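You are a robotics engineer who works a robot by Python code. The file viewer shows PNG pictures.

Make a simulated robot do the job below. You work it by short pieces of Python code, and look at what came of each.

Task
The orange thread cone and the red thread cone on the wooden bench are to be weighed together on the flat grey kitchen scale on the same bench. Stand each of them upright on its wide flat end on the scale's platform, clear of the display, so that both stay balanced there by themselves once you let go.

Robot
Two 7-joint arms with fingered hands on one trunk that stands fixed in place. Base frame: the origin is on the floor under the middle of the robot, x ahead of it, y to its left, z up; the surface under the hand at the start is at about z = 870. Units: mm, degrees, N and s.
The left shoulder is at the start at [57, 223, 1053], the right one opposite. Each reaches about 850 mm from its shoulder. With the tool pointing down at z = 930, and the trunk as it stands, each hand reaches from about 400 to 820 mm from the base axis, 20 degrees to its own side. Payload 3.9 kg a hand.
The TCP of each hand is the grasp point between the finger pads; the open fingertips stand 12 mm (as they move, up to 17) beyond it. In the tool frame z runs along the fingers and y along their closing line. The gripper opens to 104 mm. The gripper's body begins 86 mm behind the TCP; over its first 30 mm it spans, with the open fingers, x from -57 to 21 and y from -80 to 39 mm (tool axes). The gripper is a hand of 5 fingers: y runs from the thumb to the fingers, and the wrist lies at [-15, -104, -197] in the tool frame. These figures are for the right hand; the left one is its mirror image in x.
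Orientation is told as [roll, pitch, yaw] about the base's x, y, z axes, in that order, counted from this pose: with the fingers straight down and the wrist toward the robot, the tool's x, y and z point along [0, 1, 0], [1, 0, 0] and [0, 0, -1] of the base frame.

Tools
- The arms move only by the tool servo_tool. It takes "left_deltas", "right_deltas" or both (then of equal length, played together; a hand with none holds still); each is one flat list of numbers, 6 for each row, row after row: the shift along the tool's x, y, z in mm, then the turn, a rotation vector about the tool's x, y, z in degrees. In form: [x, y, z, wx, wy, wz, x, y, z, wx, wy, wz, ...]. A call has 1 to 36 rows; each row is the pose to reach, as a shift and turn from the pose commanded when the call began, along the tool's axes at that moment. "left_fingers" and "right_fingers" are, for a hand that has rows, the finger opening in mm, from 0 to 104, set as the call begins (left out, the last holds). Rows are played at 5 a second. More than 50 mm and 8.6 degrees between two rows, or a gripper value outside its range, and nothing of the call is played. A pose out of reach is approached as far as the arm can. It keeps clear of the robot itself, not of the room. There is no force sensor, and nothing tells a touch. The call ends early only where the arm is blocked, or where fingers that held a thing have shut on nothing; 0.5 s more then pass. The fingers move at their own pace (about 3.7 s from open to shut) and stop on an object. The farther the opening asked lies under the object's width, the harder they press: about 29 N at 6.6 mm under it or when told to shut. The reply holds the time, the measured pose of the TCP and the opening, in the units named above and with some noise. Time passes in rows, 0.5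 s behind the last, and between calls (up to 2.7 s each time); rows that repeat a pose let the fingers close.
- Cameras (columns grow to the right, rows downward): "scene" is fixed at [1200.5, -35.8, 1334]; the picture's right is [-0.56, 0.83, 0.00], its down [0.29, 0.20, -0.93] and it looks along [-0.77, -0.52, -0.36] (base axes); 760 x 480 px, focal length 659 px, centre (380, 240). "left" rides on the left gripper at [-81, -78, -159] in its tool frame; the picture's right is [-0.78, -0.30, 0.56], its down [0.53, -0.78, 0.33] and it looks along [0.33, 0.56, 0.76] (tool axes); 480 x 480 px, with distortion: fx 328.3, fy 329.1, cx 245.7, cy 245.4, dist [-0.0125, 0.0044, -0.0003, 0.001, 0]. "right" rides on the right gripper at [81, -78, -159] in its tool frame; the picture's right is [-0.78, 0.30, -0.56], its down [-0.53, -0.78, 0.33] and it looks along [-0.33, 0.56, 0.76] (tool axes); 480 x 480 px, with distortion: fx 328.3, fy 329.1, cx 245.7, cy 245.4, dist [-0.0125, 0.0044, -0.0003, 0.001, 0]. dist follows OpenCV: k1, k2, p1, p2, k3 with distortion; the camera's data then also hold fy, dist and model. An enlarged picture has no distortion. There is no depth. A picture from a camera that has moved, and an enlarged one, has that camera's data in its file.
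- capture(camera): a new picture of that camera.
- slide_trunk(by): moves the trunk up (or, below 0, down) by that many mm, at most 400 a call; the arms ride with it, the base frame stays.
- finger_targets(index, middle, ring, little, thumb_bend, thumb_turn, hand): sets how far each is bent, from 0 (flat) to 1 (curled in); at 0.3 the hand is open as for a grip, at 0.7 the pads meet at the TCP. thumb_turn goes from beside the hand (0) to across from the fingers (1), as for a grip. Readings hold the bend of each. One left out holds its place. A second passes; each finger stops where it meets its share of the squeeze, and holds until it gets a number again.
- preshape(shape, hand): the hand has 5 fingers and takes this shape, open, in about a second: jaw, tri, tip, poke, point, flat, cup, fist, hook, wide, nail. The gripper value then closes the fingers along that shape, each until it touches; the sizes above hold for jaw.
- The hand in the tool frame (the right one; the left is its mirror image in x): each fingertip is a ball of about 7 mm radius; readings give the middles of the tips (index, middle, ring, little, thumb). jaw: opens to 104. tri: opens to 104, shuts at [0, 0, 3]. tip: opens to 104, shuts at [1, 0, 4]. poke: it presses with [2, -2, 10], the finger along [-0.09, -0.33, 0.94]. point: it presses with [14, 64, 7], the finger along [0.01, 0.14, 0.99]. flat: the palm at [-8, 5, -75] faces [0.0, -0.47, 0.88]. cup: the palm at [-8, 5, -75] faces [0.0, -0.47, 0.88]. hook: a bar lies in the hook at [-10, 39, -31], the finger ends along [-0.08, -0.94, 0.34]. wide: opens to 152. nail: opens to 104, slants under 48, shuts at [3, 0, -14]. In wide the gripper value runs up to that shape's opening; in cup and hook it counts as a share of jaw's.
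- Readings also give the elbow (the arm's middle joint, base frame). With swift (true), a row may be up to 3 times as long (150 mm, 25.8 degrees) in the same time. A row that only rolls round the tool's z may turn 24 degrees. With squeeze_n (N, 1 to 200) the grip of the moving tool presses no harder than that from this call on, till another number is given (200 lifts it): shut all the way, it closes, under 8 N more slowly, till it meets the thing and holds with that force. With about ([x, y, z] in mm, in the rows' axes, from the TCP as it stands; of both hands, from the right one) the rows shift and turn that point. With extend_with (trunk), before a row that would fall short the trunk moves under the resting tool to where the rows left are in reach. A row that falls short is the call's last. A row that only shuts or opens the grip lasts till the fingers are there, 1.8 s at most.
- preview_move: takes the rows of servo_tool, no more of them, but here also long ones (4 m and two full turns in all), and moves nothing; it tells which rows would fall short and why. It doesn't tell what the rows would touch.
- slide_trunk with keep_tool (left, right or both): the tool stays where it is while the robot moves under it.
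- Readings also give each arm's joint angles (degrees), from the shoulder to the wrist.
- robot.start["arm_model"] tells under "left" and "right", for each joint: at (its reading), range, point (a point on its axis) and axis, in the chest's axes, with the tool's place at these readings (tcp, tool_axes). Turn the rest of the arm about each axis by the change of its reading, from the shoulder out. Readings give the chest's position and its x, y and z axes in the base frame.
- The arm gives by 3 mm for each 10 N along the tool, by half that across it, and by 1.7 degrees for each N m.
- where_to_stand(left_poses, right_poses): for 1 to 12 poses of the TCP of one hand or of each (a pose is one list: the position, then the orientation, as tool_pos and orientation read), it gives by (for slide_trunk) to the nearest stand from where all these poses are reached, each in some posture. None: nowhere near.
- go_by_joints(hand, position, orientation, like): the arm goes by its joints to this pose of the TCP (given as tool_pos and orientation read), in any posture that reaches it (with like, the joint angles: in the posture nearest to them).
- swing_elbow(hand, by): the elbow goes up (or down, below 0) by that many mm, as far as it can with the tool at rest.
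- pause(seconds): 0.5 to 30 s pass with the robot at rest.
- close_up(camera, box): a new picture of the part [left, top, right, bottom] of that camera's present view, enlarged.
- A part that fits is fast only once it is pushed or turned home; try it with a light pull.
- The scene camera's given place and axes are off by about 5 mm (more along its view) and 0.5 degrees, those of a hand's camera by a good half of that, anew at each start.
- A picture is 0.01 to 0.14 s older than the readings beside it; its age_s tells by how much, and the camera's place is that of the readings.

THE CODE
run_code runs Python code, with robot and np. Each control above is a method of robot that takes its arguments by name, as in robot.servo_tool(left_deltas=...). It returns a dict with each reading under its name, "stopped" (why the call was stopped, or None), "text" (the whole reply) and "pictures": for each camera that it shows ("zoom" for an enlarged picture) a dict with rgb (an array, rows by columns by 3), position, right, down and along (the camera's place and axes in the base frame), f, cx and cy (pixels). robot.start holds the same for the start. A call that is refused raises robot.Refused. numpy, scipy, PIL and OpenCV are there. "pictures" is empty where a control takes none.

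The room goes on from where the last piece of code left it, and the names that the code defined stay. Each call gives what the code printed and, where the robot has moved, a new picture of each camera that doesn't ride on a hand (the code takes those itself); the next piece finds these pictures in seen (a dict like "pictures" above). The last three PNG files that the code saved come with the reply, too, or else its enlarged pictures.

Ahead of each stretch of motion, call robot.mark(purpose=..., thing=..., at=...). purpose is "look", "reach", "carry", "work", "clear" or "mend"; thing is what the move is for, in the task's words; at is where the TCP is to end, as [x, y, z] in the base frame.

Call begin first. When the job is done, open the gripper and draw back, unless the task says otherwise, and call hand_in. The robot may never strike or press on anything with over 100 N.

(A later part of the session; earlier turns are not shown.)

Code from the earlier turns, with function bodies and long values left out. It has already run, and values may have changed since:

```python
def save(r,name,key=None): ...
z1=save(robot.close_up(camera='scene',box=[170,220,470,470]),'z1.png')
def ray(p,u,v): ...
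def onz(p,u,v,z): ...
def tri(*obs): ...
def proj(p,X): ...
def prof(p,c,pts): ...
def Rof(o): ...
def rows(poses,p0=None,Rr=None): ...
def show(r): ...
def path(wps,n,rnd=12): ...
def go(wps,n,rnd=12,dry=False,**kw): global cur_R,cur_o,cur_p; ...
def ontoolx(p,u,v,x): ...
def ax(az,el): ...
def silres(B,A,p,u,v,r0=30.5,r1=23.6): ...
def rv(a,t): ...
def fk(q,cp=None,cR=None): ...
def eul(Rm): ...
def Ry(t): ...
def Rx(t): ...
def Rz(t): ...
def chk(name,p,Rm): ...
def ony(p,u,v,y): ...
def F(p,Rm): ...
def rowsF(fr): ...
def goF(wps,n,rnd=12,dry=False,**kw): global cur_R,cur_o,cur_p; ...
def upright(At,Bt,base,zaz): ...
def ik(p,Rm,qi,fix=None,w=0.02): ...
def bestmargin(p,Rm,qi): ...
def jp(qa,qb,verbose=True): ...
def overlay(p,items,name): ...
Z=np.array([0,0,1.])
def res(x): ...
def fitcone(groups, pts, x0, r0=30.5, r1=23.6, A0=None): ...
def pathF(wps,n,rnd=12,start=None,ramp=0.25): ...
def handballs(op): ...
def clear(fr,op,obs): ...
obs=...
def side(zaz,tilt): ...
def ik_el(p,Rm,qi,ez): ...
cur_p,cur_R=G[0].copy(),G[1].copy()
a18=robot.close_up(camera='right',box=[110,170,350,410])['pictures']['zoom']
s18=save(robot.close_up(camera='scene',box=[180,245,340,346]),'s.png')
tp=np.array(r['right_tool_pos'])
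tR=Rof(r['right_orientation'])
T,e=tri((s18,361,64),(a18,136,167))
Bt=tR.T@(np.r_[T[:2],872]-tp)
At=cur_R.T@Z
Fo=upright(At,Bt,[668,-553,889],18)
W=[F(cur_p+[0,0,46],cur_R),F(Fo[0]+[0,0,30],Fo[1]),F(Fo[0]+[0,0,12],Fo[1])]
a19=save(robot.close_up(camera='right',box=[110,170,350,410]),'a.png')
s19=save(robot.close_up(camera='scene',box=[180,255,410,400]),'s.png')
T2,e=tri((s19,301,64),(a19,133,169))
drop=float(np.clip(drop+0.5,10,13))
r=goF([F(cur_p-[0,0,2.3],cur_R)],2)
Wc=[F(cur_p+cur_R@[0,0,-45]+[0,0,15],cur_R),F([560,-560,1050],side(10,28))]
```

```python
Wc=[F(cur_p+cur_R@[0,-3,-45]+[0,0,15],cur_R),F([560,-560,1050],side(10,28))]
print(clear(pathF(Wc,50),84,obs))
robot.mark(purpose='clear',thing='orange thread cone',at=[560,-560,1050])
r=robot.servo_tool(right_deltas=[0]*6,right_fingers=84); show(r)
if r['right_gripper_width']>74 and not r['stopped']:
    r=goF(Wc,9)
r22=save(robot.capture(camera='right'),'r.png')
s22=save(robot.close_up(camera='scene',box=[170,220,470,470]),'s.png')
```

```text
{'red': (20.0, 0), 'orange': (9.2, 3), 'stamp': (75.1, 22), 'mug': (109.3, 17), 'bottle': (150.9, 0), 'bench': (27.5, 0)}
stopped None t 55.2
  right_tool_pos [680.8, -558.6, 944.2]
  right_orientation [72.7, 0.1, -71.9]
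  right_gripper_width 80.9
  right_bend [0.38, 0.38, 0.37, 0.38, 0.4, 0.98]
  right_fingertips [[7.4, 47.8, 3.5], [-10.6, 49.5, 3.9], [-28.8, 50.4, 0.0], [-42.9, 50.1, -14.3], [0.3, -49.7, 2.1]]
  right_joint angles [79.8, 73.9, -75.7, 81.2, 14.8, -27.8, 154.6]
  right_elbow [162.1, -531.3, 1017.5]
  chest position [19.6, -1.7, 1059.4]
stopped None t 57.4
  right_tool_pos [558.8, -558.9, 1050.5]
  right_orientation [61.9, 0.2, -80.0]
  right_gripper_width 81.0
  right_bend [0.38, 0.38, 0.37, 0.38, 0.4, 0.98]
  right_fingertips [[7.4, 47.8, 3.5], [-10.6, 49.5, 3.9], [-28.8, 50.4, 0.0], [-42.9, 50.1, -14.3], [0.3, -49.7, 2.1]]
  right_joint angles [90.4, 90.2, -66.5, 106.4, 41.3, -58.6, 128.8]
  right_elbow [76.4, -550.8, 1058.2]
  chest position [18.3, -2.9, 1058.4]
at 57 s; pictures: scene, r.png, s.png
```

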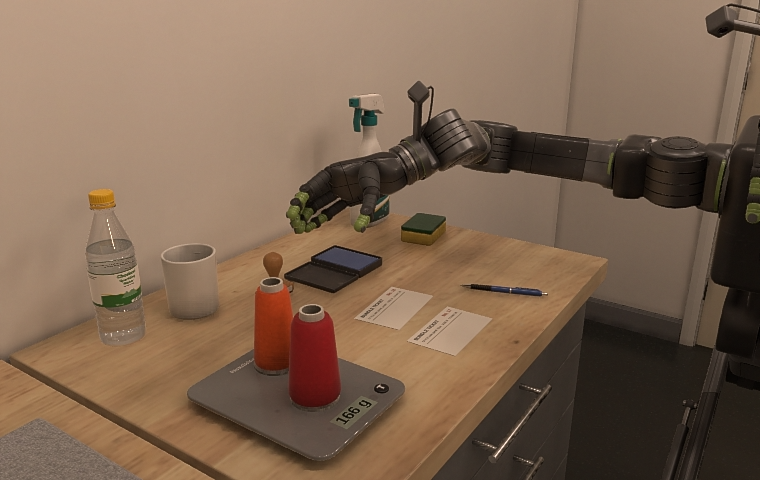

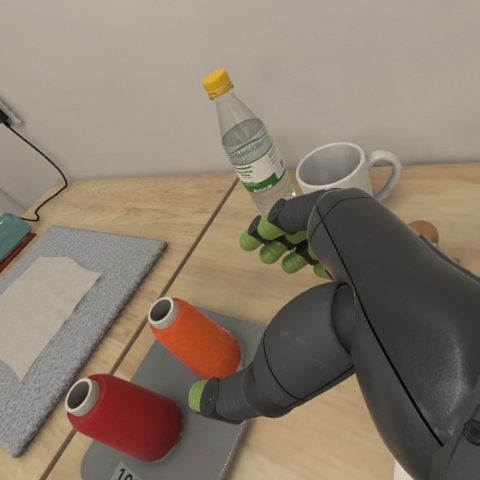

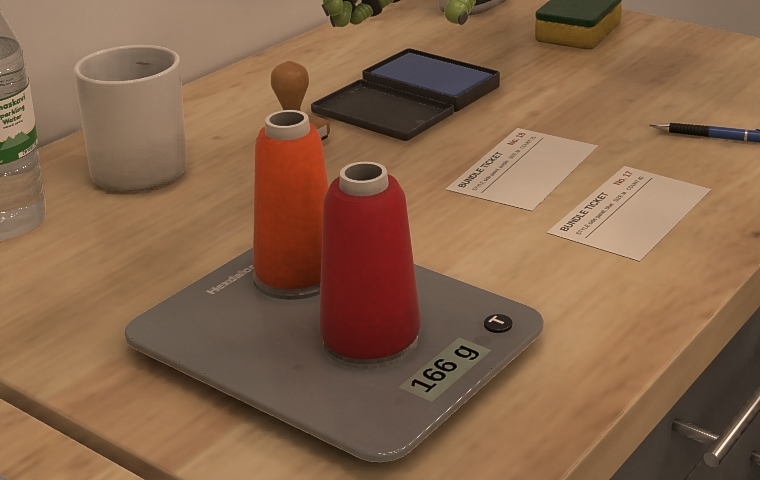

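```python
print('orange top',tri((s22,287,119),(r22,161,310)),'red top',tri((s22,363,172),(r22,79,395)))
print('ticket corner now',onz(s22,531,210,872).round(1),'before',onz(z1,526,212,872).round(1))
s23=save(robot.close_up(camera='scene',box=[170,260,470,450]),'s.png')
a23=save(robot.close_up(camera='right',box=[50,260,270,480]),'a.png')
```

```text
orange top (array([ 671.6, -553.9, 1003.7]), [1.8, 1.8]) red top (array([ 701.8, -466.8, 1003.3]), [1.4, 1.4])
ticket corner now [ 481.9 -489.4  872. ] before [ 486.6 -490.8  872. ]
at 57 s; pictures: s.png, a.png
```

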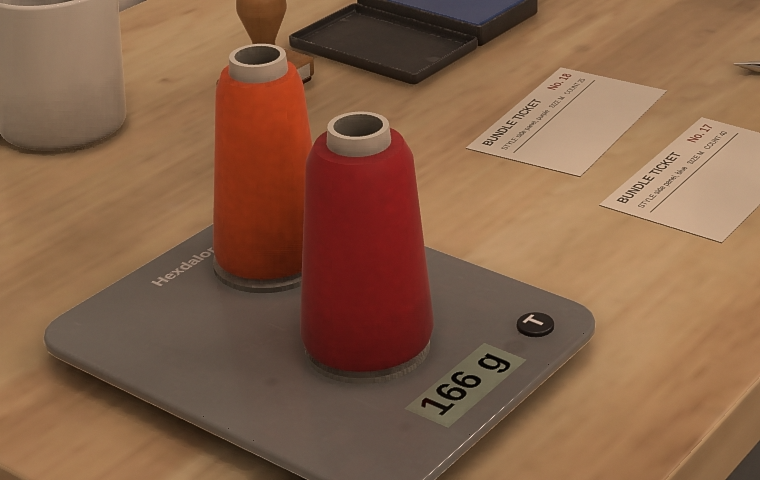

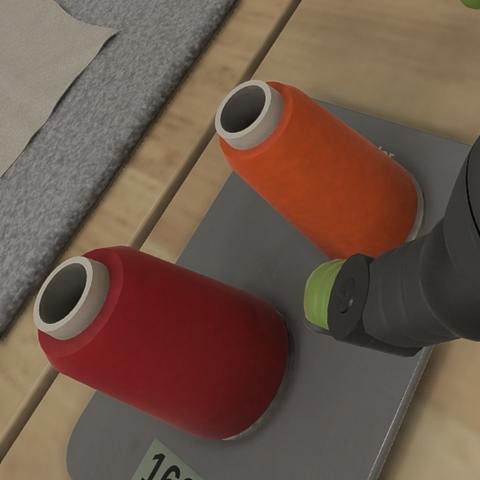

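Request:
hand_in()

```text
Handed in.
```

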